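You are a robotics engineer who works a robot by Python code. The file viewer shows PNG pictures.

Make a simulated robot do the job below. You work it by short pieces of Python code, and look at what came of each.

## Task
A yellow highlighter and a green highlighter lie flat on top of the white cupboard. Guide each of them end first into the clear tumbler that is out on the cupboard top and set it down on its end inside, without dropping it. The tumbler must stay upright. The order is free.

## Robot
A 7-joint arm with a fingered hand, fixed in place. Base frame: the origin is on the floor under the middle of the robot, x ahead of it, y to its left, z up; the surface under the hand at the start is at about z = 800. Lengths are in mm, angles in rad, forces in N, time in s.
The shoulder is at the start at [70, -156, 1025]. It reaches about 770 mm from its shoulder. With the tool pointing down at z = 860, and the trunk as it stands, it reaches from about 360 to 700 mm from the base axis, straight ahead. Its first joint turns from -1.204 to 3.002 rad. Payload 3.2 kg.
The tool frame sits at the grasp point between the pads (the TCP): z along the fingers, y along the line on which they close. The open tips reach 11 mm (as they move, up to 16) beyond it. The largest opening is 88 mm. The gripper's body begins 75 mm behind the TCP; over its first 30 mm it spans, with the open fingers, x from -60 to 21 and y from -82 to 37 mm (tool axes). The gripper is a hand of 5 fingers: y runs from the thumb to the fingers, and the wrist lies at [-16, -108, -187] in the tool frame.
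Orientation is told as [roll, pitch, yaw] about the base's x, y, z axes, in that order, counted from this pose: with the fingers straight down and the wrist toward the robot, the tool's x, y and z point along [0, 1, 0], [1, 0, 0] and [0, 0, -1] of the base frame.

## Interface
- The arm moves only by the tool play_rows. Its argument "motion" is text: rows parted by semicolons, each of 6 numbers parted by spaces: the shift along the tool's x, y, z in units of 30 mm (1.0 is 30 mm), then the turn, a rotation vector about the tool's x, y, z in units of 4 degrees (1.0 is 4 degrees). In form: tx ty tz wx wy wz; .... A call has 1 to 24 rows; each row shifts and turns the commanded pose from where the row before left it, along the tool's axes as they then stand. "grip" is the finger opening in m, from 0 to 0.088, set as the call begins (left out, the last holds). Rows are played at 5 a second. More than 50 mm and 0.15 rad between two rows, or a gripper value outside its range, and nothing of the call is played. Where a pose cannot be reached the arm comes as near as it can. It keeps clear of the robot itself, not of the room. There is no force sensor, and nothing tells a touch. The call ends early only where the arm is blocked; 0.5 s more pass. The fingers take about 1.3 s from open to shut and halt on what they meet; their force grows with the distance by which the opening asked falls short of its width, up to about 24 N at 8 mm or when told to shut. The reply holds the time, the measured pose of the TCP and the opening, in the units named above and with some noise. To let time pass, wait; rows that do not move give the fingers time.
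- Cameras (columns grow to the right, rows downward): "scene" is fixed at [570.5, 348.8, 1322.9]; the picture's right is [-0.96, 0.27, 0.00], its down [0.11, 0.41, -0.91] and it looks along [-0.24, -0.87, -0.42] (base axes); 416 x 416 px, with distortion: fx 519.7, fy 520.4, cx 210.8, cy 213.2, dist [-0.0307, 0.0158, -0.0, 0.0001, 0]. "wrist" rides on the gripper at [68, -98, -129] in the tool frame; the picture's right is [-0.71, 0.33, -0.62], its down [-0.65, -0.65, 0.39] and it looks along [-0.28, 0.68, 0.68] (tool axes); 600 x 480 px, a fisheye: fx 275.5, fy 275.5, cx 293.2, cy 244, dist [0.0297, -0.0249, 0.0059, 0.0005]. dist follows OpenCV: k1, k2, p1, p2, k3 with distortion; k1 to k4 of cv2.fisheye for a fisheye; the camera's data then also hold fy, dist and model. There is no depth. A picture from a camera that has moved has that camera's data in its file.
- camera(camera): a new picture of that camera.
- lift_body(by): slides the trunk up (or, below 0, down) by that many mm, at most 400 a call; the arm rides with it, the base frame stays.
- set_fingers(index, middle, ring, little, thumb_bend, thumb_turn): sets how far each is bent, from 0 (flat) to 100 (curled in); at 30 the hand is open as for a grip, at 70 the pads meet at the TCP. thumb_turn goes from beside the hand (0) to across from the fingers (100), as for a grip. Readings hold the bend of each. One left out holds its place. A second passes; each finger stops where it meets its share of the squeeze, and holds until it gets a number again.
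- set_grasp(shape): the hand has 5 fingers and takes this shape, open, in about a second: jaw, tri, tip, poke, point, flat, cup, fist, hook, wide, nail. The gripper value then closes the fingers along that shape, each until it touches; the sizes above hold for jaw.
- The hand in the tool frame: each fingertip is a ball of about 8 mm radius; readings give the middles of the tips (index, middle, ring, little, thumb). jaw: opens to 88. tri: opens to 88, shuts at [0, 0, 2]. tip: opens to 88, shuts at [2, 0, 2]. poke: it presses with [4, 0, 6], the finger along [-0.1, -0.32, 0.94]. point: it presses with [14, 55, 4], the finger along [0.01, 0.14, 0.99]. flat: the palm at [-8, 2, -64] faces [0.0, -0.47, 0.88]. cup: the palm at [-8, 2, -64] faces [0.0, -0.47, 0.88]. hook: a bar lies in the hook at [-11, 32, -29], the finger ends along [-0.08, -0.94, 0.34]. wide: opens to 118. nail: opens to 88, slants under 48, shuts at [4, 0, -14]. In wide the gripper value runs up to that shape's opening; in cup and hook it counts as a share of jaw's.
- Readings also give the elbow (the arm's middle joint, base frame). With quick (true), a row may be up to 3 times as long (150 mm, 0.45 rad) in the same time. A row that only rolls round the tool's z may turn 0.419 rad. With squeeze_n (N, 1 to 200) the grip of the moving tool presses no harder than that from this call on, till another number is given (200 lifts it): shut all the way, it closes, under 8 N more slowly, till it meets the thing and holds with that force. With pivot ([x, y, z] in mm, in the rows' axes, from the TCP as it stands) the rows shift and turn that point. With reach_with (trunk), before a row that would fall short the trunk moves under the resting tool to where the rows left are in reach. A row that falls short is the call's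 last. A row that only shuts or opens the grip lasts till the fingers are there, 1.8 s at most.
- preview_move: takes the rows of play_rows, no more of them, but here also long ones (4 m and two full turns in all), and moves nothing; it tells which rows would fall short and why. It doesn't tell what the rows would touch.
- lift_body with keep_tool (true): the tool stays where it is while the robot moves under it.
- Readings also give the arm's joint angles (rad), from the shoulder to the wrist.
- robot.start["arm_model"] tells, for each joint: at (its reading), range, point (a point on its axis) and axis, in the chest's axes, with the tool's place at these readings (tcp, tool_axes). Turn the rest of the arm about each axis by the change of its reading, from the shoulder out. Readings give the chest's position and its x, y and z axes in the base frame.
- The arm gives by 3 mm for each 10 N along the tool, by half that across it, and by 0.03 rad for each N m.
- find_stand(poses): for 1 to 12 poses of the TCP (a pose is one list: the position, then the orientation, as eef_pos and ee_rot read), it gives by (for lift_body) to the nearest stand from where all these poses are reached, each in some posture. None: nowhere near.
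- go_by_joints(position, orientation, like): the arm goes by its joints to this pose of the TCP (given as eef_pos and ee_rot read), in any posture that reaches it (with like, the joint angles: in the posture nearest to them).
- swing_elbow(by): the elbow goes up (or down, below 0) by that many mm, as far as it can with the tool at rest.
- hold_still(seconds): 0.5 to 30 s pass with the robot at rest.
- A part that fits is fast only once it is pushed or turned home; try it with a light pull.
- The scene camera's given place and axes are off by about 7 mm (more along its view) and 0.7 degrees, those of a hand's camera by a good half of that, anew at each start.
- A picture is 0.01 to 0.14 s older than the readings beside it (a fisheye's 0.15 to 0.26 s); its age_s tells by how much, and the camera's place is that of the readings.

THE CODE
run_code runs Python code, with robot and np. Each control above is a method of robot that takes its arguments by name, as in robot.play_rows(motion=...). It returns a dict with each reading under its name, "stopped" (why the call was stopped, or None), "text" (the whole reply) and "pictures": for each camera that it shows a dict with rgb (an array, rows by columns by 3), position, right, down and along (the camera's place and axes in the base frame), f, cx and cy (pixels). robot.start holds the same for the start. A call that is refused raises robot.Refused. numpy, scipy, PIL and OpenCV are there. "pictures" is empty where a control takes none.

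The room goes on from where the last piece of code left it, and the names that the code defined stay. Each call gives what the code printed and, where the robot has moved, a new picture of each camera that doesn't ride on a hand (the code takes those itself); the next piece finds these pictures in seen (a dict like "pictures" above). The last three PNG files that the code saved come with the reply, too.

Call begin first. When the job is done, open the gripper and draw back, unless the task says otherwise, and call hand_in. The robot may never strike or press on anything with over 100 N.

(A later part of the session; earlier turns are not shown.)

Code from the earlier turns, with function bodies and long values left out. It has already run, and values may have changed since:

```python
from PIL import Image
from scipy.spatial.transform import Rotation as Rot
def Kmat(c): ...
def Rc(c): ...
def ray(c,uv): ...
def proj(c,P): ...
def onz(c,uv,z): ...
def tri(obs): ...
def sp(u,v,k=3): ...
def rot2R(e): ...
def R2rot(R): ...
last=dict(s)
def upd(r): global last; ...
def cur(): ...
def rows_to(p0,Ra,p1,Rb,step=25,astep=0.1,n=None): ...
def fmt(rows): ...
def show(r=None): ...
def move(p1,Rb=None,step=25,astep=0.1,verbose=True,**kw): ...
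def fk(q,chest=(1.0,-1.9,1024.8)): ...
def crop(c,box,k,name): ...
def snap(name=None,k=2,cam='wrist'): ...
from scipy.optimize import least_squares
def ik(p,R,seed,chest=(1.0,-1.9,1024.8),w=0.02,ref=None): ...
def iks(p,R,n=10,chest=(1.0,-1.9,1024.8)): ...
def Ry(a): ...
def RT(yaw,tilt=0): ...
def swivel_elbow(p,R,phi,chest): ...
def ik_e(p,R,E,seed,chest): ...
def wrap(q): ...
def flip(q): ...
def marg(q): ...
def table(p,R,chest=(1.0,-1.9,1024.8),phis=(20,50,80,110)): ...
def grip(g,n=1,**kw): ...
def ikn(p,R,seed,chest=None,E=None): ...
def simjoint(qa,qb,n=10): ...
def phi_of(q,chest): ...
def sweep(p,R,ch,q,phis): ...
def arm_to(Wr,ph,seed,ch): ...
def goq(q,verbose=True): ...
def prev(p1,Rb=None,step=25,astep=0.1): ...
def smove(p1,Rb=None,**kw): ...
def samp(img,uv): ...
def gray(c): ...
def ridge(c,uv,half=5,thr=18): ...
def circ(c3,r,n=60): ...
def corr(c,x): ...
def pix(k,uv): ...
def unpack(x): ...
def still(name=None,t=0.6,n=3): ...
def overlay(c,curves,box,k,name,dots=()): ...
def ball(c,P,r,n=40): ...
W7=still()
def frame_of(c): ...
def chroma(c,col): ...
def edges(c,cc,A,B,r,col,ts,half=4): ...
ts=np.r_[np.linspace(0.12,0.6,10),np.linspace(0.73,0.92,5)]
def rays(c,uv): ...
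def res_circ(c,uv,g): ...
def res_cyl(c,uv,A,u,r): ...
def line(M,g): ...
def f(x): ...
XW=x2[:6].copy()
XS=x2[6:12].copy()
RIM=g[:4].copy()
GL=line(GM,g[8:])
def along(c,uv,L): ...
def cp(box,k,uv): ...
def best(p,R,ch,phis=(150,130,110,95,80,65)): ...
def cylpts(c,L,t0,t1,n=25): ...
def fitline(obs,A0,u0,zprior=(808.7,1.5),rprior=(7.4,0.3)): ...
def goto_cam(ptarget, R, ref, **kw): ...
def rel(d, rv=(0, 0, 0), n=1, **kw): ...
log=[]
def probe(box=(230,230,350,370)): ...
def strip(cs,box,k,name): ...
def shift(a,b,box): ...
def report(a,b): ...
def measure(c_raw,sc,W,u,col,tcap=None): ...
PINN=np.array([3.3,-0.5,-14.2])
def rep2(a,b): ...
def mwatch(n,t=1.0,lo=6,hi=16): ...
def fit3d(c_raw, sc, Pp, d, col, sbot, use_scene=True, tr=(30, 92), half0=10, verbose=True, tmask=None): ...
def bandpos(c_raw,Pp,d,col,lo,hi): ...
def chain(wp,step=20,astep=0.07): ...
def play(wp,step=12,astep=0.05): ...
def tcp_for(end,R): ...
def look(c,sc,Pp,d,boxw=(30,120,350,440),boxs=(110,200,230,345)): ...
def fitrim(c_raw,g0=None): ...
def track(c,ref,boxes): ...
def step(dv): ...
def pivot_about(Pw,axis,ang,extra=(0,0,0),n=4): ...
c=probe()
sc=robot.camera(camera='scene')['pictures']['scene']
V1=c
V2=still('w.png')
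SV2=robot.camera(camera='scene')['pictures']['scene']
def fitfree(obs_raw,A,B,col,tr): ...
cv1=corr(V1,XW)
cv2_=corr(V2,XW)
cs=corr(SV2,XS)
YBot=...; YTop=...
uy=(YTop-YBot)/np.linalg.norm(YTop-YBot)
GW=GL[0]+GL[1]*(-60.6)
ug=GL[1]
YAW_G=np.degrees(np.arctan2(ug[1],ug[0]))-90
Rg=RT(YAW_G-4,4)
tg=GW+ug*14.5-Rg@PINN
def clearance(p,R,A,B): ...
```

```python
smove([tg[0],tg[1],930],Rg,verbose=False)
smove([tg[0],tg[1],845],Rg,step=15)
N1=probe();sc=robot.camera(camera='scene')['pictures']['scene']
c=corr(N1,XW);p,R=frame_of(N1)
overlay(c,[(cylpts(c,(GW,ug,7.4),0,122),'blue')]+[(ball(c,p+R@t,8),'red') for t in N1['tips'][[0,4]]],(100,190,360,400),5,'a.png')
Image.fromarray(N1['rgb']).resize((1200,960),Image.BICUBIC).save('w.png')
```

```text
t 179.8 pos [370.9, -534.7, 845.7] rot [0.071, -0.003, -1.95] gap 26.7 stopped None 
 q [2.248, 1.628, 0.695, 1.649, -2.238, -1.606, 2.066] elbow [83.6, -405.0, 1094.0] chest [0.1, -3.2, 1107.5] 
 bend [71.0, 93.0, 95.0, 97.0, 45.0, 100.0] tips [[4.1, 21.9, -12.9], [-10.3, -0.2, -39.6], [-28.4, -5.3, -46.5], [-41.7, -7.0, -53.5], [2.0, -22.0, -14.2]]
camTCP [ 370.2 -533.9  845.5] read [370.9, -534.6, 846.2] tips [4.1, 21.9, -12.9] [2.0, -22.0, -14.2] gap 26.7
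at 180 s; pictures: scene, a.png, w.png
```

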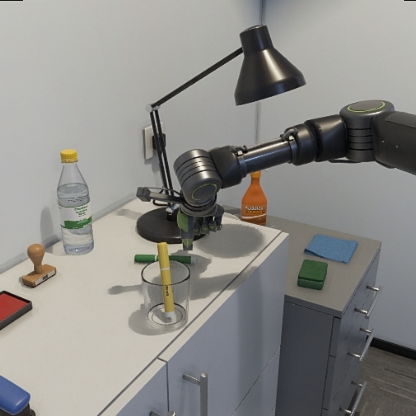

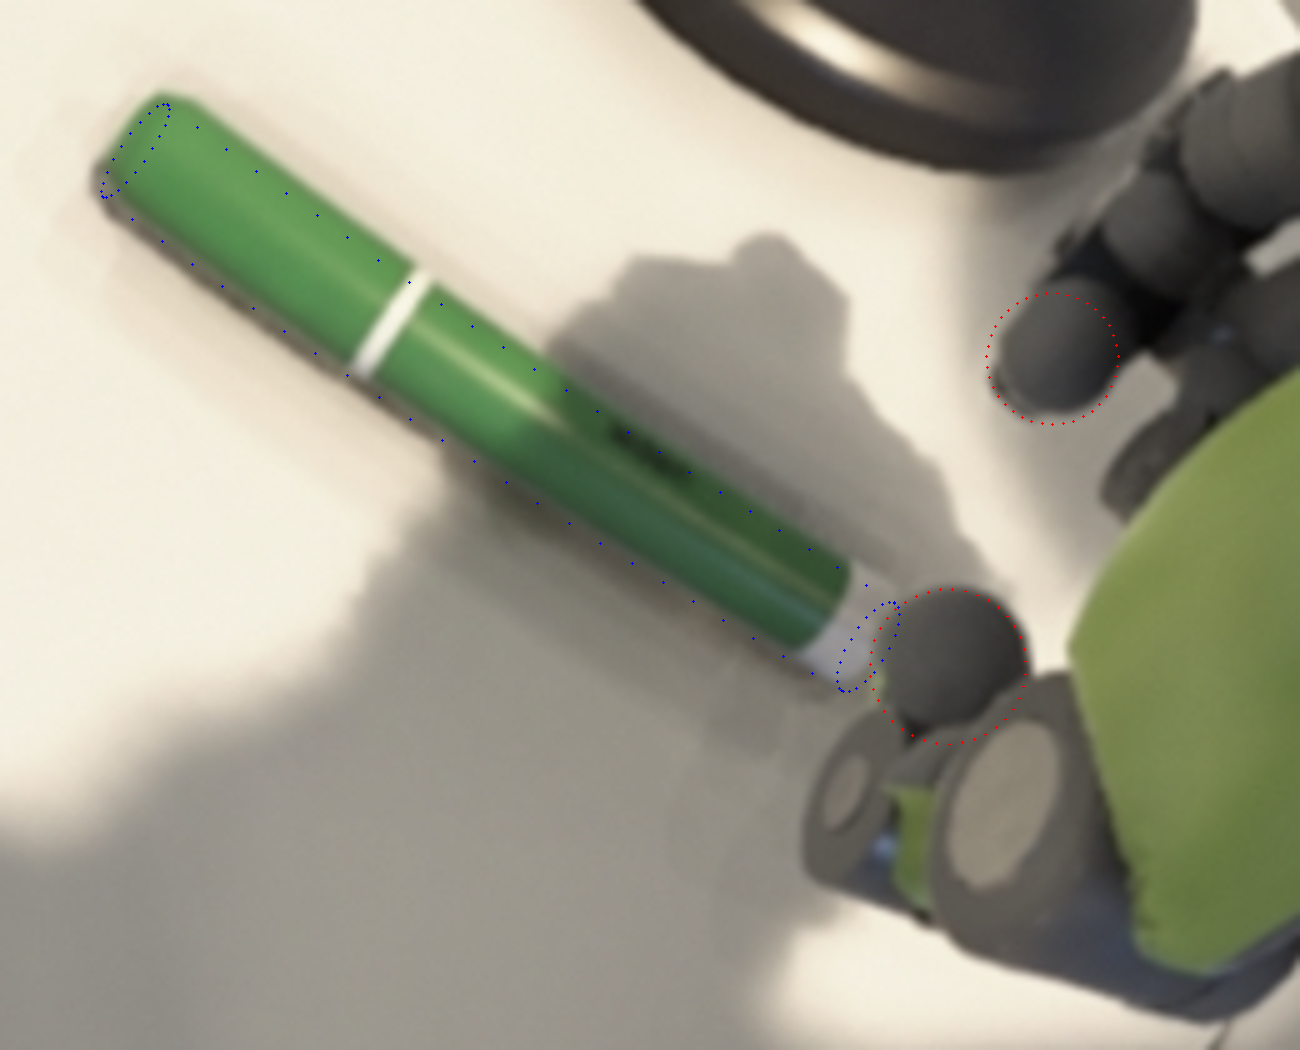

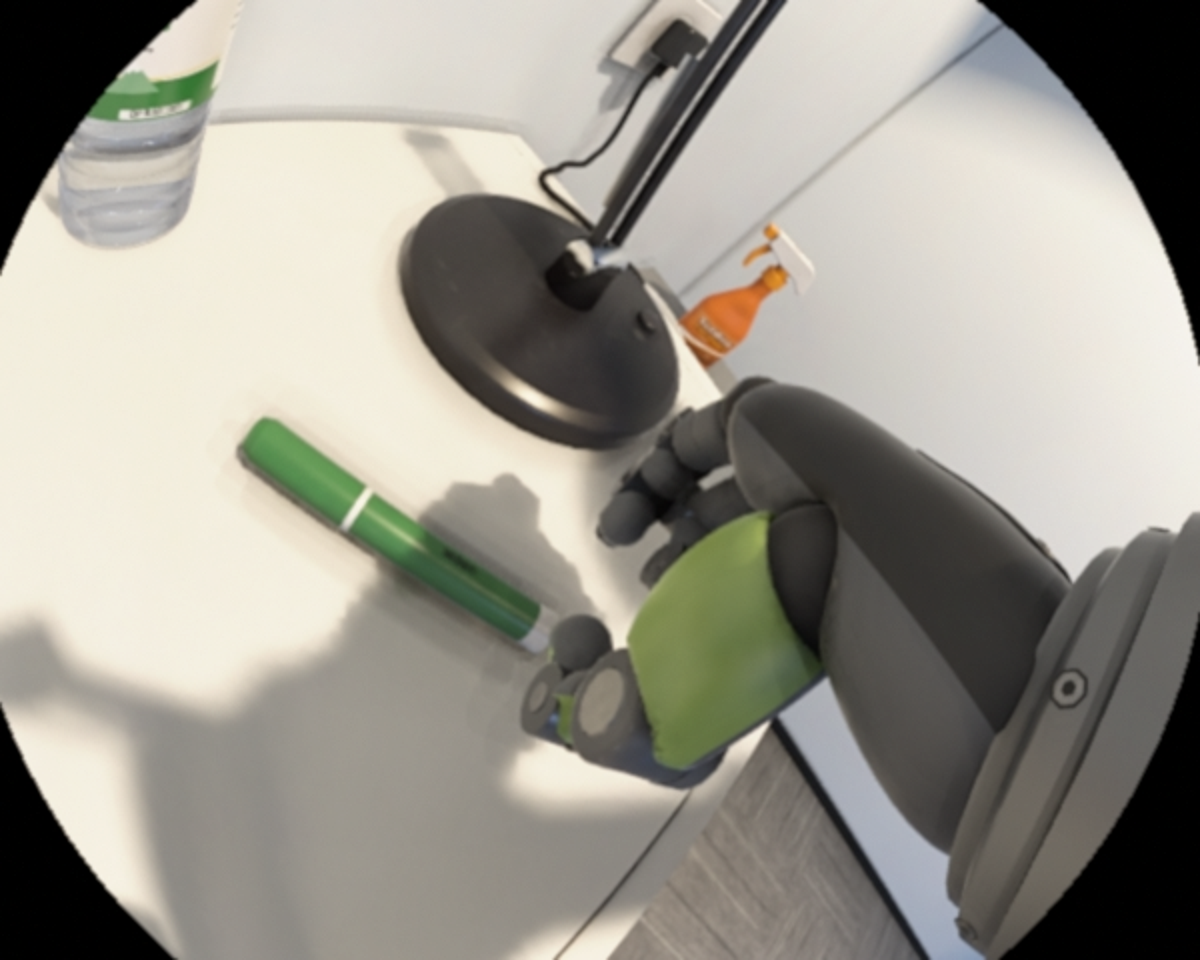

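```python
GA_=GW;GB_=GW+ug*122
c7=corr(W7,XW)
obs=[(c,edges(N1,c,GA_,GB_,7.4,'g',ts,half=6)),(c7,edges(W7,c7,GA_,GB_,7.4,'g',ts,half=4)),(cv1,edges(V1,cv1,GA_,GB_,7.4,'g',ts[:10],half=4))]
print([len(o[1]) for o in obs]);fitline(obs,GW,ug,zprior=(810.5,5))
L=fitline(obs[:1],GW,ug,zprior=(810.6,0.3))
tb=[along(c,cp((100,190),5,uv),L) for uv in [(850,568),(800,650),(425,274),(358,375)]];print(tb)
GW=L[0]+L[1]*np.mean(np.array(tb)-np.array([7.8,7.8,79,79]));ug=L[1];print(GW,np.degrees(np.arctan2(ug[1],ug[0])))
tg=GW+ug*14-Rg@PINN;dlt=tg-frame_of(N1)[0];print(tg,dlt)
rel([dlt[0],dlt[1],-25],n=4)
rel([0,0,803-frame_of(N1)[0][2]+25],n=4);cN=probe()
cc=corr(cN,XW);p,R=frame_of(cN)
overlay(cc,[(cylpts(cc,(GW,ug,7.4),0,121.5),'blue')]+[(ball(cc,p+R@t,8),'red') for t in cN['tips'][[0,4]]],(100,160,360,370),5,'a.png')
crop(robot.camera(camera='scene')['pictures']['scene'],(110,160,250,300),7,'b.png')
```

```text
[30, 30, 20]
fit -17.782551346362798 [ -1.511 807.192   7.364] rms 0.7608975892912141
fit -17.77542452879841 [ -0.547 810.601   7.414] rms 0.20450814391861014
[np.float64(9.237068102351476), np.float64(9.106842141127963), np.float64(80.15352910154576), np.float64(80.0198997557031)]
[ 360.063 -532.942  810.601] -17.77542452879841
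[ 371.071 -536.837  796.205] [  0.83   -2.902 -49.275]
camTCP [ 371.4 -537.9  802.1] read [372.4, -535.5, 803.0] tips [4.1, 21.9, -12.9] [2.0, -22.0, -14.2] gap 26.7
at 183 s; pictures: scene, a.png, b.png
```

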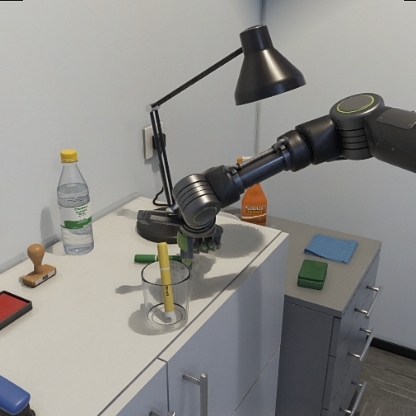

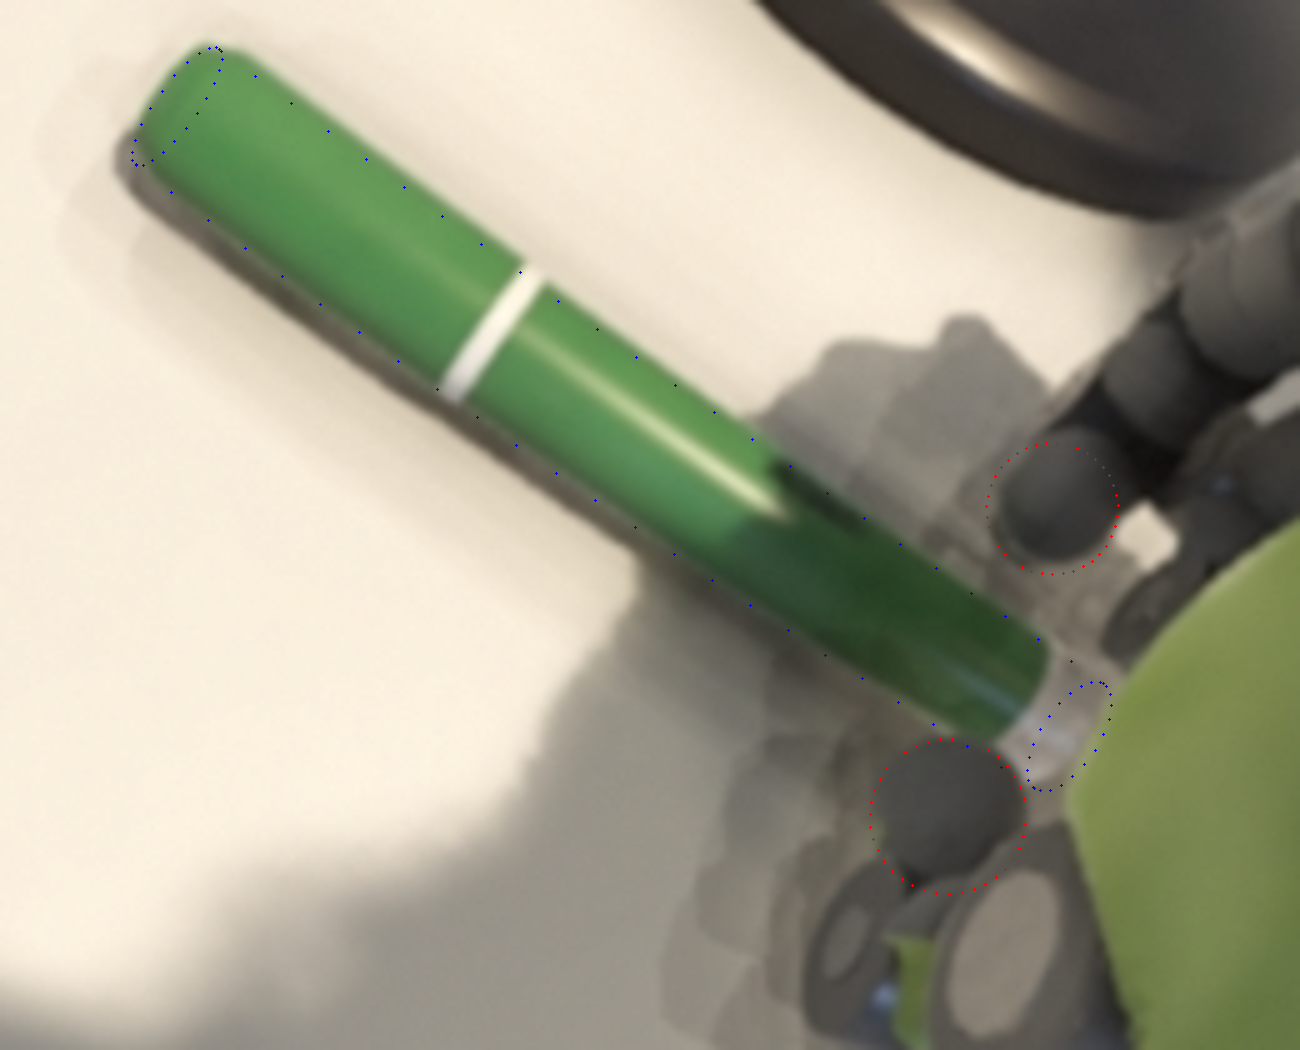

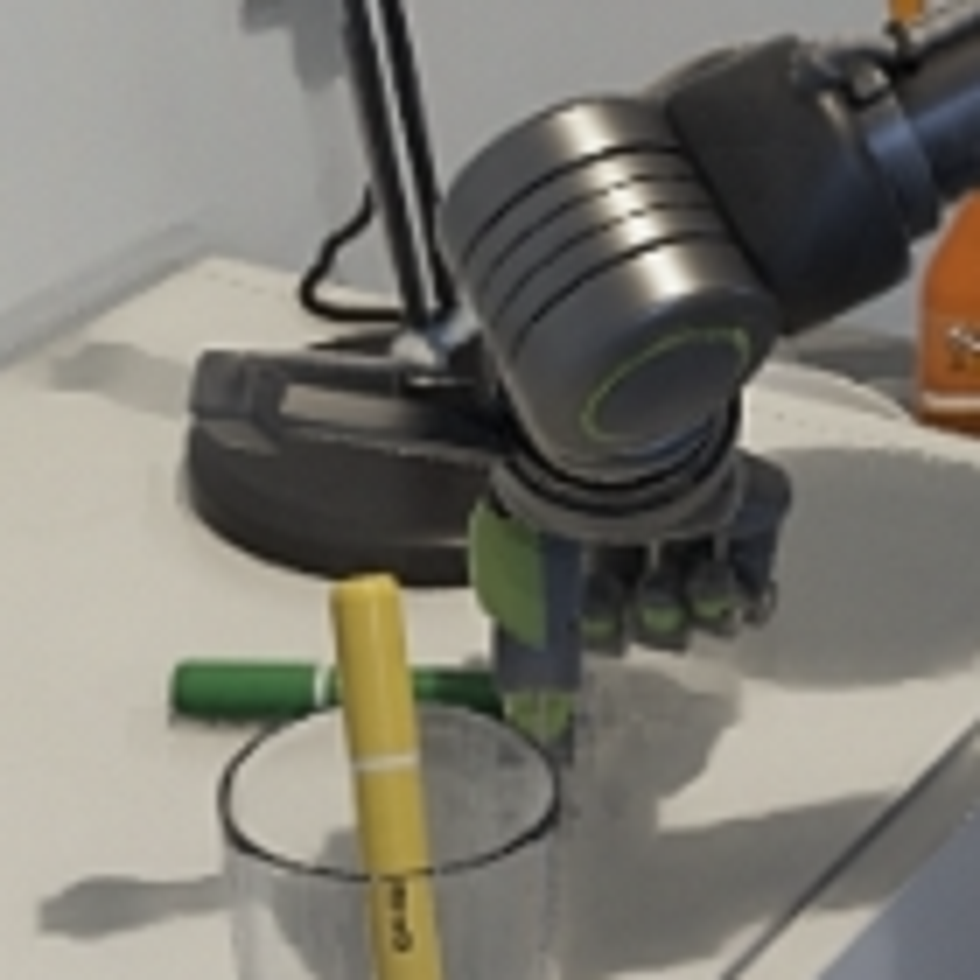

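```python
def rep3(a,b):
    s1=shift(a,b,(180,205,220,245));s2=shift(a,b,(270,60,345,150));s3=shift(a,b,(296,238,325,276));s4=shift(a,b,(275,305,305,340));print('   band',s1,'lamp',s2,'index',s3,'thumb',s4);return s1,s2
rel([0,0,-2.5]);probe();rep3(log[-2],log[-1])
for i in range(3):
    rel([0,0,-1.5]);probe();s1,s2=rep3(log[-2],log[-1])
strip(log[-3:],(235,230,335,370),5,'a.png')
```

```text
camTCP [ 372.8 -536.5  797.4] read [371.3, -535.7, 798.6] tips [4.1, 21.9, -12.9] [2.0, -22.0, -14.2] gap 26.7
   band [ 3.09 -3.7 ] lamp [ 2.32 -1.9 ] index [ 0.85 -0.67] thumb [ 0.06 -0.31]
camTCP [ 369.3 -537.8  797.1] read [371.1, -537.2, 797.2] tips [4.1, 21.9, -12.9] [2.0, -22.0, -14.2] gap 26.7
   band [-1.42 -0.61] lamp [ 0.04 -1.11] index [ 0.12 -0.08] thumb [-0.19  0.32]
camTCP [ 370.2 -537.7  795. ] read [371.1, -537.9, 794.7] tips [4.1, 21.9, -12.9] [2.0, -22.0, -14.2] gap 26.7
   band [ 0.64 -1.05] lamp [ 1.04 -0.96] index [ 0.23 -0.22] thumb [ 0.36 -0.39]
camTCP [ 371.  -537.3  793.9] read [370.5, -538.5, 795.5] tips [4.1, 21.9, -12.9] [2.0, -22.0, -14.2] gap 26.7
   band [-0.62  0.15] lamp [ 0.78 -0.03] index [-0.18 -0.  ] thumb [-0.33  0.36]
at 187 s; pictures: scene, a.png
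```

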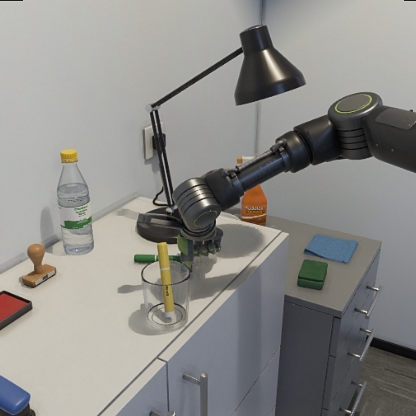

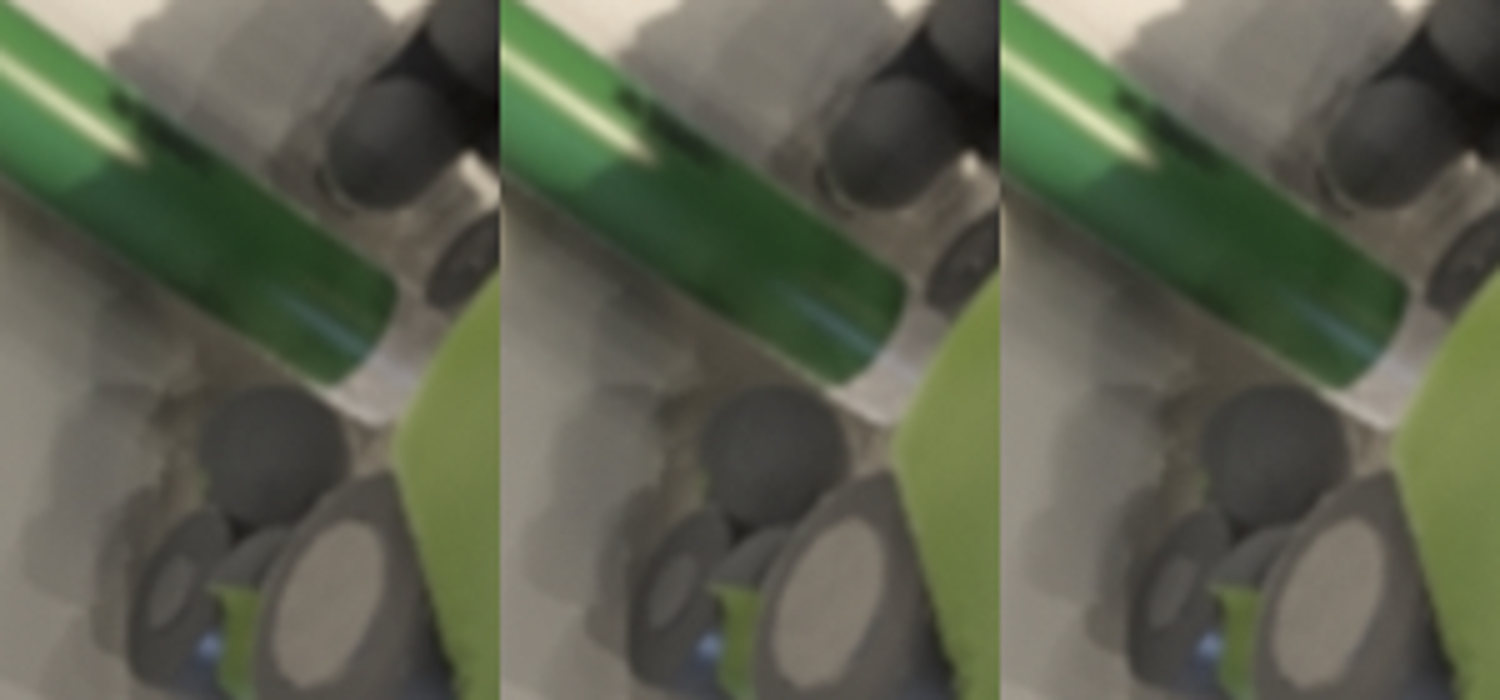

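```python
rel([0,0,-1.0]);probe();rep3(log[-2],log[-1])
grip(0.0,1,squeeze_n=5);probe()
rel([0,0,9],n=2);probe();k0=len(log)
def gwatch(n,t=1.0,lo=6,hi=16):
    for i in range(n):
        upd(robot.hold_still(seconds=t));probe()
        print('    ',track(log[-1],log[-2],[(122,160,170,205),(180,205,220,245),(290,280,320,310)]))
        if not lo<last['finger_gap']<hi: break
gwatch(3)
strip([log[k0-2],log[k0-1],log[-1]],(110,150,340,350),2,'a.png')
crop(robot.camera(camera='scene')['pictures']['scene'],(110,160,250,300),7,'b.png')
```

```text
camTCP [ 371.4 -537.1  793.2] read [372.3, -539.4, 794.3] tips [4.1, 21.9, -12.9] [3.4, -22.1, -13.6] gap 26.8
   band [-0.6  -1.51] lamp [ 0.55 -0.19] index [ 0.1  -0.09] thumb [-0.09 -0.56]
camTCP [ 371.1 -537.4  793.2] read [372.4, -537.0, 794.7] tips [4.8, 10.3, -15.1] [1.8, -17.1, -14.0] gap 11.1
camTCP [ 371.7 -538.9  802.5] read [371.8, -538.5, 803.4] tips [5.4, 11.7, -15.1] [2.0, -16.9, -13.5] gap 9.4
camTCP [ 371.9 -538.9  802.5] read [371.9, -538.5, 803.4] tips [5.2, 11.2, -13.6] [3.0, -17.4, -13.7] gap 9.3
     [array([ 7.06, -8.19]), array([ 3.12, -6.57]), array([-0.69, -0.67])]
camTCP [ 371.9 -538.9  802.5] read [371.9, -538.5, 803.4] tips [5.2, 11.2, -13.6] [3.0, -17.4, -13.7] gap 9.3
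     [array([ 0.09, -0.08]), array([ 0.04, -0.04]), array([-0.02,  0.01])]
camTCP [ 371.9 -538.9  802.5] read [371.9, -538.5, 803.4] tips [5.2, 11.2, -13.6] [2.4, -16.3, -15.3] gap 10.1
     [array([-1.96,  2.76]), array([-0.36,  1.87]), array([ 1.28, -0.87])]
at 195 s; pictures: scene, a.png, b.png
```

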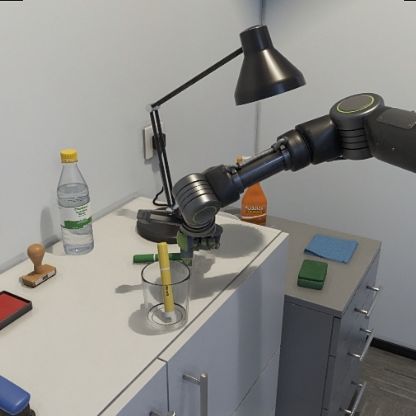

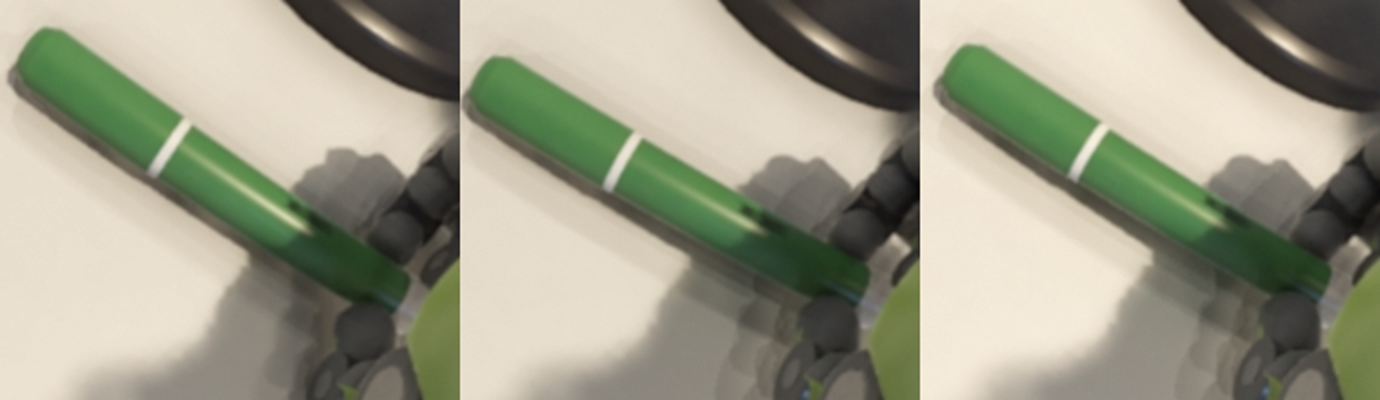

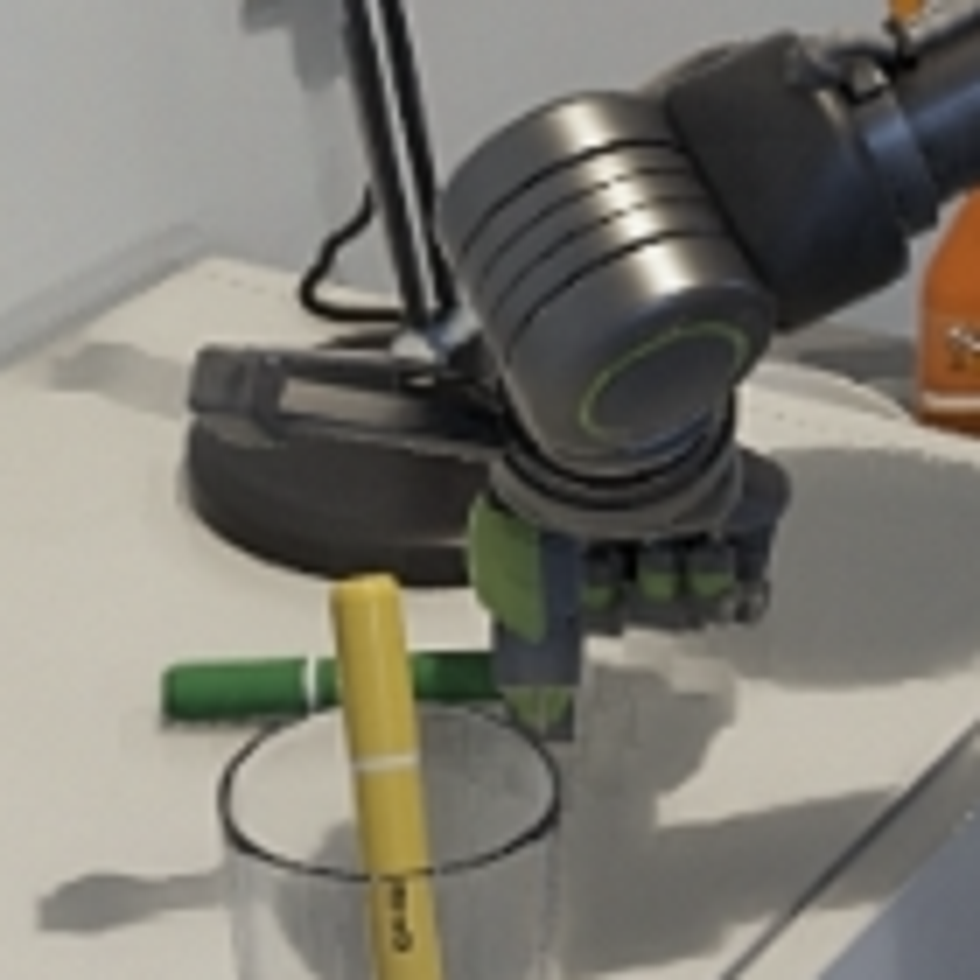

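```python
k0=len(log)
gwatch(7)
strip([log[k0-1],log[k0+2],log[-1]],(235,230,335,370),5,'a.png')
```

```text
camTCP [ 371.9 -538.9  802.5] read [371.9, -538.5, 803.4] tips [5.2, 11.2, -13.6] [2.4, -16.3, -15.3] gap 10.1
     [array([-0.04,  0.07]), array([-0.03,  0.05]), array([0.02, 0.02])]
camTCP [ 371.9 -538.9  802.5] read [371.9, -538.5, 803.4] tips [5.2, 11.2, -13.6] [2.4, -16.3, -15.3] gap 10.1
     [array([-0.03,  0.01]), array([-0.  ,  0.02]), array([-0.  , -0.01])]
camTCP [ 371.9 -538.9  802.5] read [371.9, -538.5, 803.4] tips [6.6, 11.3, -13.3] [1.6, -16.4, -14.3] gap 10.1
     [array([-3.69,  3.71]), array([-1.66,  3.17]), array([-0.22,  0.85])]
camTCP [ 371.9 -538.9  802.5] read [371.9, -538.5, 803.4] tips [6.6, 11.3, -13.3] [1.6, -16.4, -14.3] gap 10.1
     [array([-0.06,  0.07]), array([-0.01,  0.04]), array([-0.02,  0.01])]
camTCP [ 371.9 -538.9  802.5] read [371.9, -538.5, 803.4] tips [6.6, 11.3, -13.3] [1.6, -16.4, -14.3] gap 10.1
     [array([-0.01,  0.02]), array([-0.02, -0.02]), array([ 0.01, -0.08])]
camTCP [ 371.9 -538.9  802.5] read [371.9, -538.5, 803.4] tips [6.6, 11.3, -13.3] [2.6, -16.5, -14.3] gap 10.1
     [array([ 0.94, -1.29]), array([ 0.36, -1.16]), array([-0.  , -0.35])]
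camTCP [ 371.9 -538.9  802.5] read [371.9, -538.5, 803.4] tips [6.6, 11.3, -13.3] [2.6, -16.5, -14.3] gap 10.1
     [array([ 0.04, -0.02]), array([ 0.  , -0.01]), array([0., 0.])]
at 206 s; pictures: scene, a.png
```

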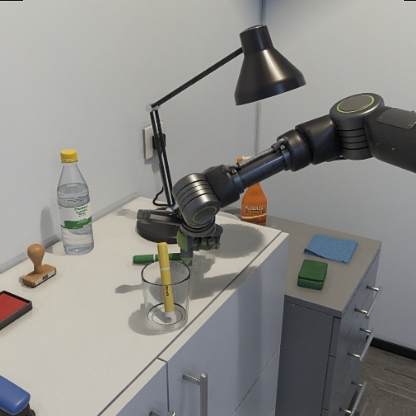

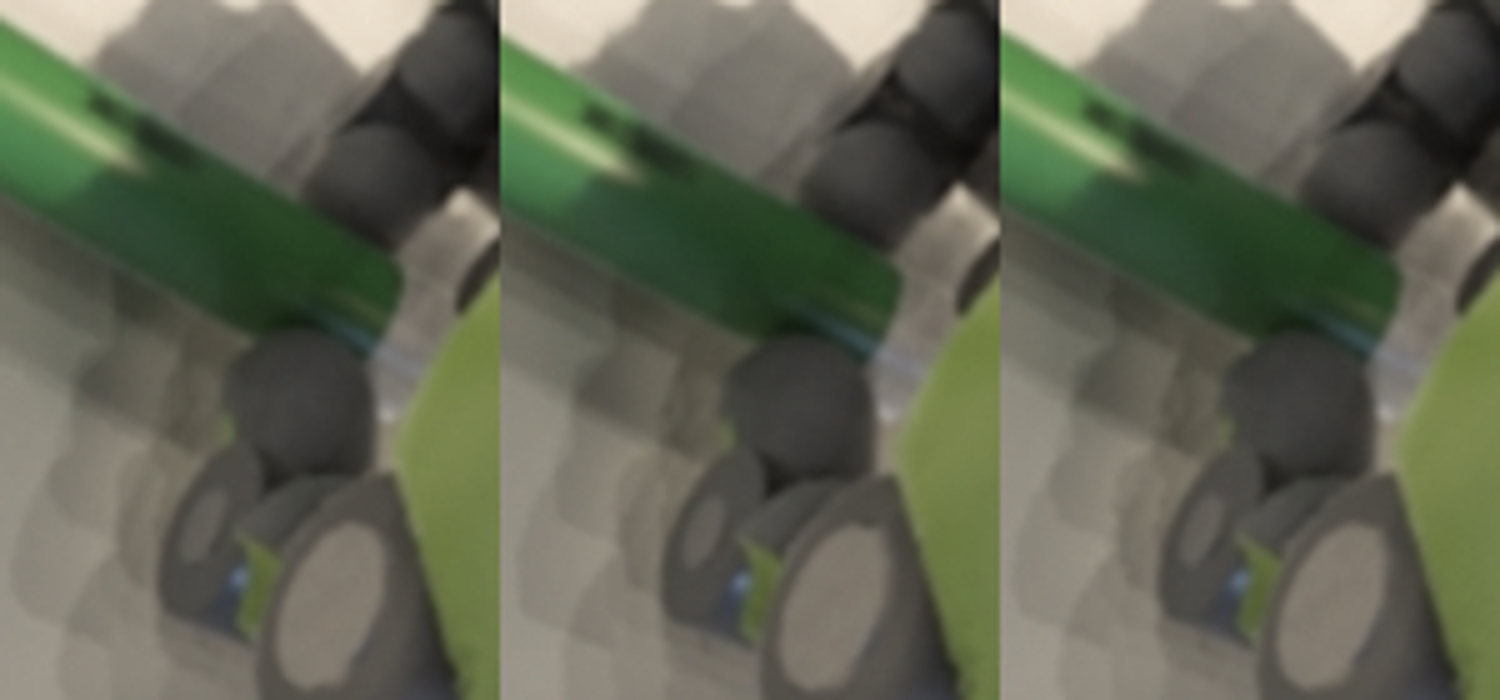

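```python
rel([0,0,16],n=3);probe();k0=len(log)
gwatch(5)
strip([log[k0-2],log[k0-1],log[-1]],(100,150,340,350),2,'a.png')
c=log[-1];sc=robot.camera(camera='scene')['pictures']['scene'];p,R=frame_of(c)
Pp,d=fit3d(c,None,p+R@[4,-2.5,-14],R@(np.array([0.98,-0.15,0.15])/1.003),'g',107,use_scene=False,tr=(15,100))
tt,v=bandpos(c,Pp,d,'g',50,80);tb=tt[v.argmin()];print('band',tb,'-> end',tb+42.7)
cs=corr(sc,XS);overlay(cs,[(cylpts(cs,(Pp,d,7.4),tb-79,tb+42.7),'red')],(110,200,230,300),8,'b.png')
```

```text
camTCP [ 369.2 -537.8  817.5] read [371.7, -538.4, 819.2] tips [6.6, 11.3, -13.3] [2.6, -16.5, -14.3] gap 10.1
camTCP [ 369.2 -537.7  817.5] read [371.7, -538.4, 819.1] tips [6.6, 11.3, -13.3] [2.6, -16.5, -14.3] gap 10.1
     [array([0., 0.]), array([-0.,  0.]), array([-0.01, -0.  ])]
camTCP [ 369.2 -537.7  817.5] read [371.7, -538.4, 819.1] tips [6.6, 11.3, -13.3] [2.6, -16.5, -14.3] gap 10.1
     [array([-0.  ,  0.02]), array([-0.01,  0.01]), array([-0.  ,  0.01])]
camTCP [ 369.2 -537.7  817.5] read [371.7, -538.4, 819.1] tips [6.6, 11.3, -13.3] [2.6, -16.5, -14.3] gap 10.1
     [array([0.02, 0.02]), array([-0.01,  0.01]), array([-0.01, -0.  ])]
camTCP [ 369.2 -537.7  817.5] read [371.7, -538.4, 819.1] tips [6.6, 11.3, -13.3] [2.6, -16.5, -14.3] gap 10.1
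     [array([-0.03, -0.01]), array([ 0.01, -0.01]), array([0.02, 0.  ])]
camTCP [ 369.2 -537.7  817.4] read [371.7, -538.3, 819.1] tips [6.6, 11.3, -13.3] [2.6, -16.5, -14.3] gap 10.1
     [array([0.01, 0.01]), array([0., 0.]), array([-0.01,  0.03])]
n [35] rms 0.43 in tool: P [  4.822  -1.64  -14.513] d [ 0.983 -0.158  0.094]
band 65.5 -> end 108.2
at 215 s; pictures: scene, a.png, b.png
```

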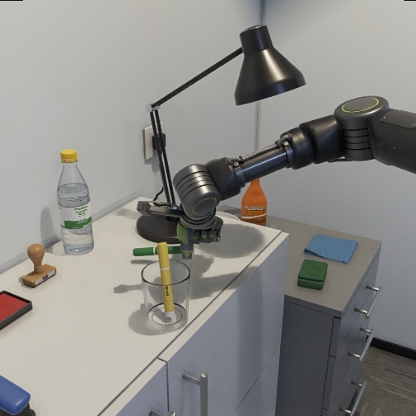

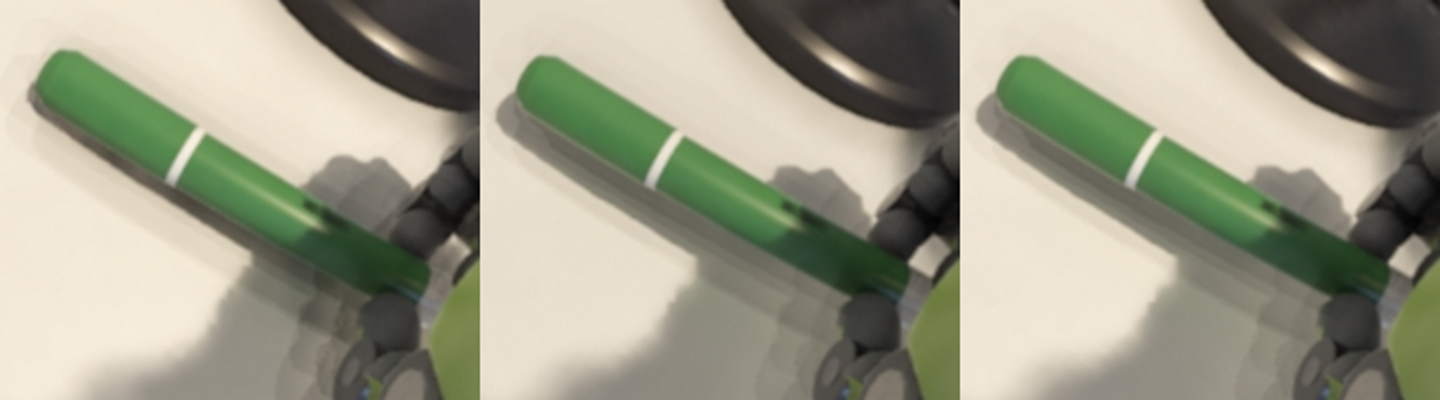

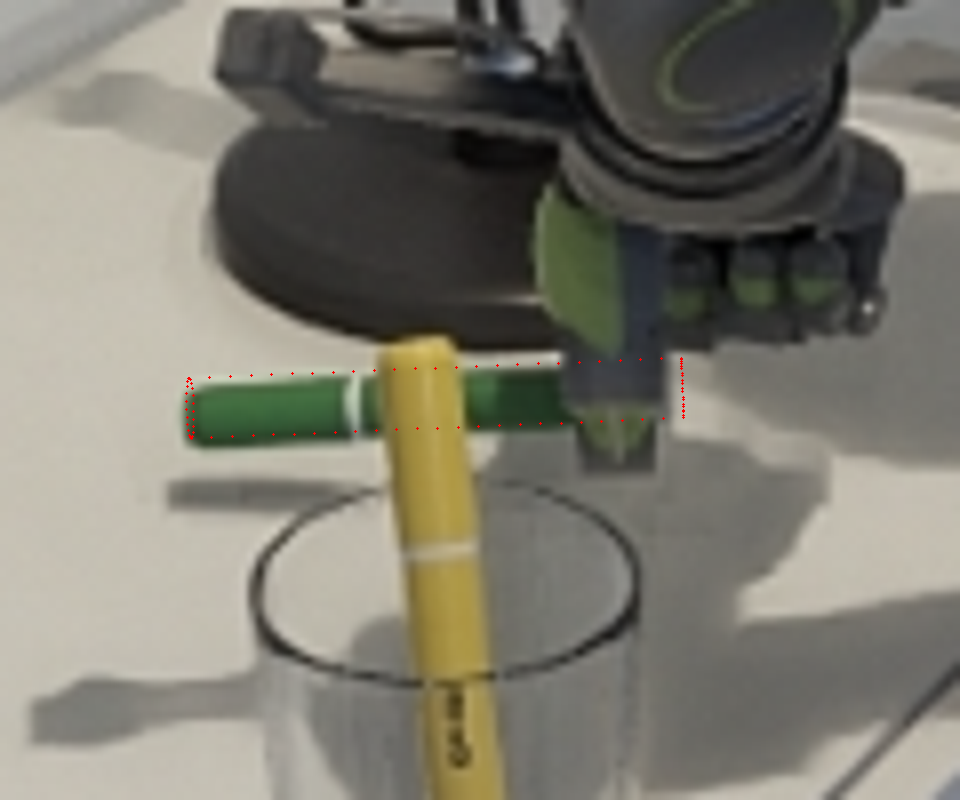

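```python
HP=R.T@(Pp-p);HD=np.array([0.982,-0.158,0.105]);HD/=np.linalg.norm(HD);HS=108.2
TC=np.array([451.0,-363.0]);ZF=813.5;ZR=893.
HAND=[((2.5,-16.5,-14),8),((2,-22,-14),8),((2,-30,-17),9),((2,-40,-21),10),((2,-45,-35),10),((2,-47,-48),13),((0,-45,-75),21),
((6,11,-13.5),8),((4,22,-13),8),((7,30,-12),9),((7,38,-13),9),((9,45,-27),11),((10,40,-48),11),((12,30,-70),13),((-10,0,-42),9),((-10,15,-32),9),((-10,33,-28),10),((10,0,-85),15),((5,-30,-105),22),((72,-108,-139),20)]
HC=np.array([h[0] for h in HAND],float);HR=np.array([h[1] for h in HAND],float)
YS=np.linspace(YBot,YBot+uy*119,60)
def clr(p,R):
    P=p+HC@R.T
    hy=(np.linalg.norm(P[:,None]-YS[None],axis=2).min(1)-HR-9).min()
    rad=np.linalg.norm(P[:,:2]-TC,axis=1);hr=(np.hypot(rad-38.6,np.maximum(P[:,2]-ZR,0))-HR-1).min()
    G=p+(HP+np.linspace(-12,HS,60)[:,None]*HD)@R.T
    gy=np.linalg.norm(G[:,None]-YS[None],axis=2).min()-14.8
    m=G[:,2]<ZR+2;wall=32.5+(G[:,2]-ZF)/(ZR-ZF)*4.8;gw=wall-np.linalg.norm(G[:,:2]-TC,axis=1)-7.6
    return np.array([hy,hr,gy,gw[-1] if m[-1] else 99,gw[m][0] if m.any() else 99])
def pose_of(x):
    R=RT(x[0],x[1])@Rot.from_euler('z',x[2],degrees=True).as_matrix();d=R@HD
    end=np.array([TC[0]+x[3],TC[1]+x[4],ZF+7*np.sqrt(1-d[2]**2)]);return end-R@(HP+HD*HS),R,end,d
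from scipy.optimize import minimize
for yaw in (-50,-35,-20,-5,10):
  for side in (1,-1):
    def cost(y):
        x=np.r_[yaw,y];p_,R_,end,d=pose_of(x);c_=clr(p_,R_)
        need=np.array([9,7,6,4,2.5]);lean=np.degrees(np.arccos(-d[2]))
        return np.sum(np.maximum(need-c_,0)**2)+0.3*max(c_[4]-2.5,0)-0.2*lean
    so=min([minimize(cost,[t0,0,side*17,y0],method='Nelder-Mead',options={'maxiter':600}) for t0,y0 in ((-72,14),(-78,5))],key=lambda o:o.fun)
    p_,R_,end,d=pose_of(np.r_[yaw,so.x]);print(yaw,side,'cost %.1f'%so.fun,so.x.round(1),'clr',clr(p_,R_).round(1),'lean %.0f az %.0f'%(np.degrees(np.arccos(-d[2])),np.degrees(np.arctan2(-d[1],-d[0]))))
```

```text
-50 1 cost -2.4 [-75.7  -0.   21.   -0.8] clr [ 9.  17.9  8.   4.   2.5] lean 12 az -92
-50 -1 cost 31.6 [-91.2  -0.  -21.3  12.6] clr [ 8.7 12.1  2.2  0.2 19.2] lean 12 az -12
-35 1 cost -2.7 [-73.7  -0.   20.6   4.3] clr [ 9.  17.5  8.5  3.9  2.5] lean 14 az -83
-35 -1 cost 23.9 [-85.4   0.  -22.   10.2] clr [ 8.8 13.4  2.8  0.8 18.2] lean 9 az -26
-20 1 cost -3.0 [-71.9   0.   18.8   9.5] clr [ 9.  17.1  5.9  3.9  2.5] lean 15 az -72
-20 -1 cost -1.9 [-89.6  17.1 -19.4  -8. ] clr [13.6 18.1  5.9  3.9  2.5] lean 10 az 124
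-5 1 cost -3.8 [-101.     0.    11.7  -17.6] clr [31.  10.5  5.8  3.9  2.3] lean 19 az 56
-5 -1 cost 8.1 [-99.9   0.  -22.8   5.2] clr [43.8 13.7  3.5  1.6  2.4] lean 18 az 55
10 1 cost -4.0 [-102.4    0.    15.4  -14.6] clr [32.9 10.3  5.8  3.9  2.4] lean 21 az 73
10 -1 cost -2.1 [-95.8  11.3 -20.   -7.1] clr [32.8 18.7  5.6  3.7  2.3] lean 12 az 111
at 215 s; pictures: none, as the robot has not moved
```

```python
fin,Rp,endG,dG=pose_of([-20,-72,0,18.6,9.3]);print(fin,endG,clr(fin,Rp))
print([clr(fin+[0,0,h],Rp).round(0).tolist() for h in (10,20,40,70)])
pre=fin+[0,0,100]
wp=[((372,-536,900),RT(-111,2)),((385,-515,980),RT(-100,-8)),((440,-440,1040),RT(-55,-40)),(fin+[0,0,128],Rp),(pre,Rp),(fin,Rp)]
rows=chain(wp,50,0.2);t=robot.preview_move(motion=fmt(rows))['text'];print(len(rows),t)
p0,Ra=cur();mn=[]
for p1,Rb in wp[:4]:
    p1=np.array(p1,float);rv=Rot.from_matrix(Ra.T@Rb).as_rotvec()
    for t_ in np.linspace(0,1,8):
        pp=p0+(p1-p0)*t_;RR=Ra@Rot.from_rotvec(rv*t_).as_matrix();c_=clr(pp,RR);e_=pp+RR@(HP+HD*HS)
        mn.append([c_[0],c_[2],min(clearance(pp,RR,YBot,YTop).values()),np.linalg.norm(e_[:2]-[587,-654])])
    p0,Ra=p1,Rb
print(np.min(mn,0))
assert 'every row' in t
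play(wp[:2]);assert 8<last['finger_gap']<14
play(wp[2:3]);c=probe()
Image.fromarray(c['rgb']).resize((1200,960),Image.BICUBIC).save('w.png')
```

```text
[ 474.439 -395.175  919.952] [ 469.6   -353.7    815.304] [ 8.821 17.131  5.741  4.213  2.551]
[[13.0, 27.0, 5.0, 5.0, 4.0], [17.0, 37.0, 6.0, 5.0, 6.0], [31.0, 57.0, 10.0, 7.0, 8.0], [57.0, 87.0, 19.0, 8.0, 9.0]]
17 every row is in reach
fingertips at the last pose, as now bent (base frame): [[491.0, -385.0, 918.0], [490.0, -355.0, 944.0], [487.0, -354.0, 963.0], [484.0, -354.0, 977.0], [465.0, -376.0, 920.0]]
[ 44.01   41.036  44.    140.423]
t 218.2 pos [386.2, -514.5, 979.2] rot [-0.149, 0.002, -1.744] gap 10.0 stopped None 
 q [2.414, 1.468, 0.852, 1.559, -2.131, -1.929, 1.606] elbow [113.9, -398.4, 1127.3] chest [0.8, -2.4, 1105.0] 
 bend [76.0, 99.0, 100.0, 100.0, 45.0, 100.0] tips [[6.6, 11.3, -13.3], [-10.0, 0.4, -47.8], [-28.1, -3.3, -53.8], [-42.4, -6.1, -57.7], [2.2, -16.5, -13.5]]
t 222.6 pos [438.9, -440.1, 1040.6] rot [-0.697, -0.004, -0.965] gap 10.0 stopped None 
 q [2.405, 1.103, 0.801, 1.597, -2.096, -1.922, 0.918] elbow [171.9, -368.5, 1186.2] chest [-0.5, -0.8, 1103.5] 
 bend [76.0, 99.0, 100.0, 100.0, 45.0, 100.0] tips [[6.6, 11.3, -13.3], [-10.0, 0.4, -47.8], [-28.1, -3.3, -53.8], [-42.4, -6.1, -57.7], [2.0, -15.7, -14.2]]
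camTCP [ 438.8 -439.4 1040.2] read [438.9, -440.1, 1040.7] tips [6.6, 11.3, -13.3] [2.0, -15.7, -14.2] gap 10.0
at 223 s; pictures: scene, w.png
```

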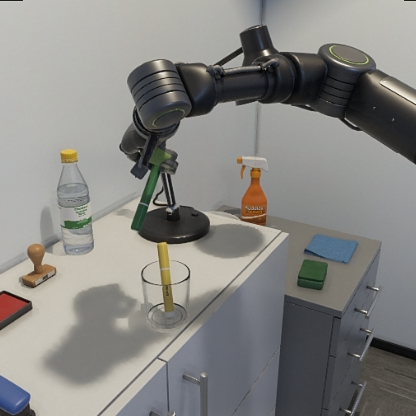

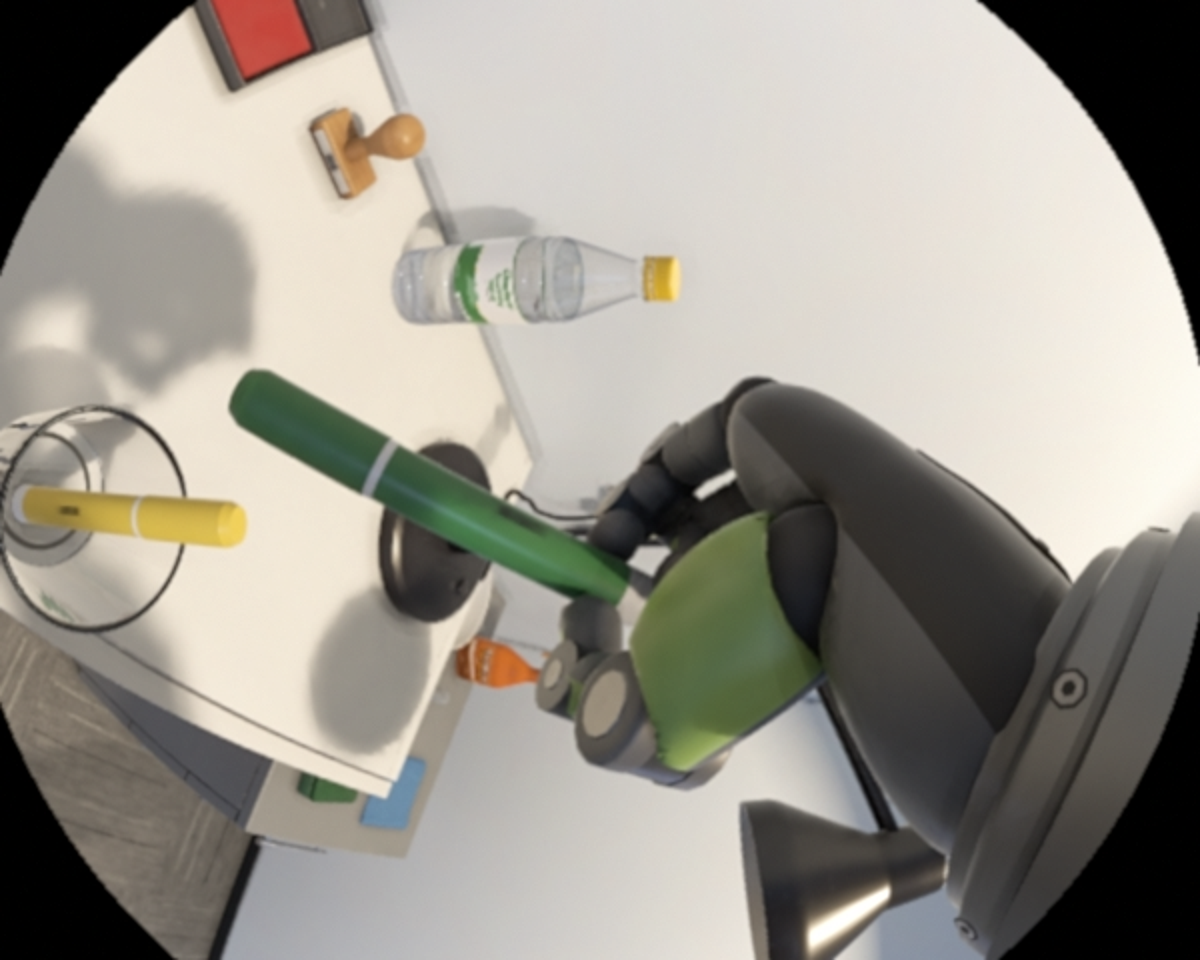

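```python
sc=seen['scene'];p,R=frame_of(c)
Pp,d=fit3d(c,sc,p+R@HP,R@HD,'g',HS,tr=(35,100),half0=6)
tt,v=bandpos(c,Pp,d,'g',50,80);tb=tt[v.argmin()];print('band',tb,'-> end',tb+42.7)
HP=R.T@(Pp-p);HD=R.T@d;HS=tb+42.7
fin,Rp,endG,dG=pose_of([-20,-72,0,18.6,9.3]);print(fin,endG,clr(fin,Rp),dG)
wp=[(fin+[0,0,128],Rp),(fin+[0,0,97],Rp)]
t=robot.preview_move(motion=fmt(chain(wp+[(fin,Rp)],30,0.1)))['text'];print(t);assert 'every row' in t
play(wp)
c=probe();sc=robot.camera(camera='scene')['pictures']['scene'];p,R=frame_of(c)
Pp,d=fit3d(c,sc,p+R@HP,R@HD,'g',HS,tr=(20,100),half0=6,use_scene=False);print('end',Pp+d*HS,'model',p+R@(HP+HD*HS),'want',endG,'rim',fitrim(c))
look(c,sc,Pp,d,boxw=(10,100,350,440))
```

```text
n [34, 32] rms 0.60 in tool: P [  4.391  -1.83  -13.935] d [ 0.976 -0.176  0.126]
band 65.5 -> end 108.2
[ 477.482 -393.038  919.823] [ 469.6  -353.7   815.27] [11.782 17.456  5.743  4.211  1.135] [-0.103  0.231 -0.967]
every row is in reach
fingertips at the last pose, as now bent (base frame): [[493.0, -383.0, 918.0], [492.0, -353.0, 944.0], [489.0, -352.0, 963.0], [486.0, -352.0, 978.0], [468.0, -375.0, 922.0]]
t 227.6 pos [478.6, -393.9, 1017.1] rot [-1.249, 0.001, -0.342] gap 10.0 stopped None 
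 q [2.447, 0.859, 0.464, 1.909, -2.342, -1.717, 0.742] elbow [196.8, -337.6, 1222.9] chest [1.0, -1.9, 1104.7] 
 bend [76.0, 99.0, 100.0, 100.0, 45.0, 100.0] tips [[6.6, 11.3, -13.3], [-10.0, 0.4, -47.8], [-28.1, -3.3, -53.8], [-42.4, -6.1, -57.7], [2.5, -15.9, -13.4]]
camTCP [ 478.1 -393.2 1017.6] read [478.6, -393.9, 1017.3] tips [6.6, 11.3, -13.3] [2.5, -15.9, -13.4] gap 10.0
n [29] rms 0.49 in tool: P [  4.773  -0.828 -13.406] d [ 0.986 -0.146  0.077]
end [ 476.013 -349.865  913.435] model [ 470.367 -353.189  913.294] want [ 469.6  -353.7   815.27] rim (array([ 451.147, -361.963,  892.54 ]), 99, np.float64(0.4066368389325441))
at 228 s; pictures: scene, a.png, b.png
```

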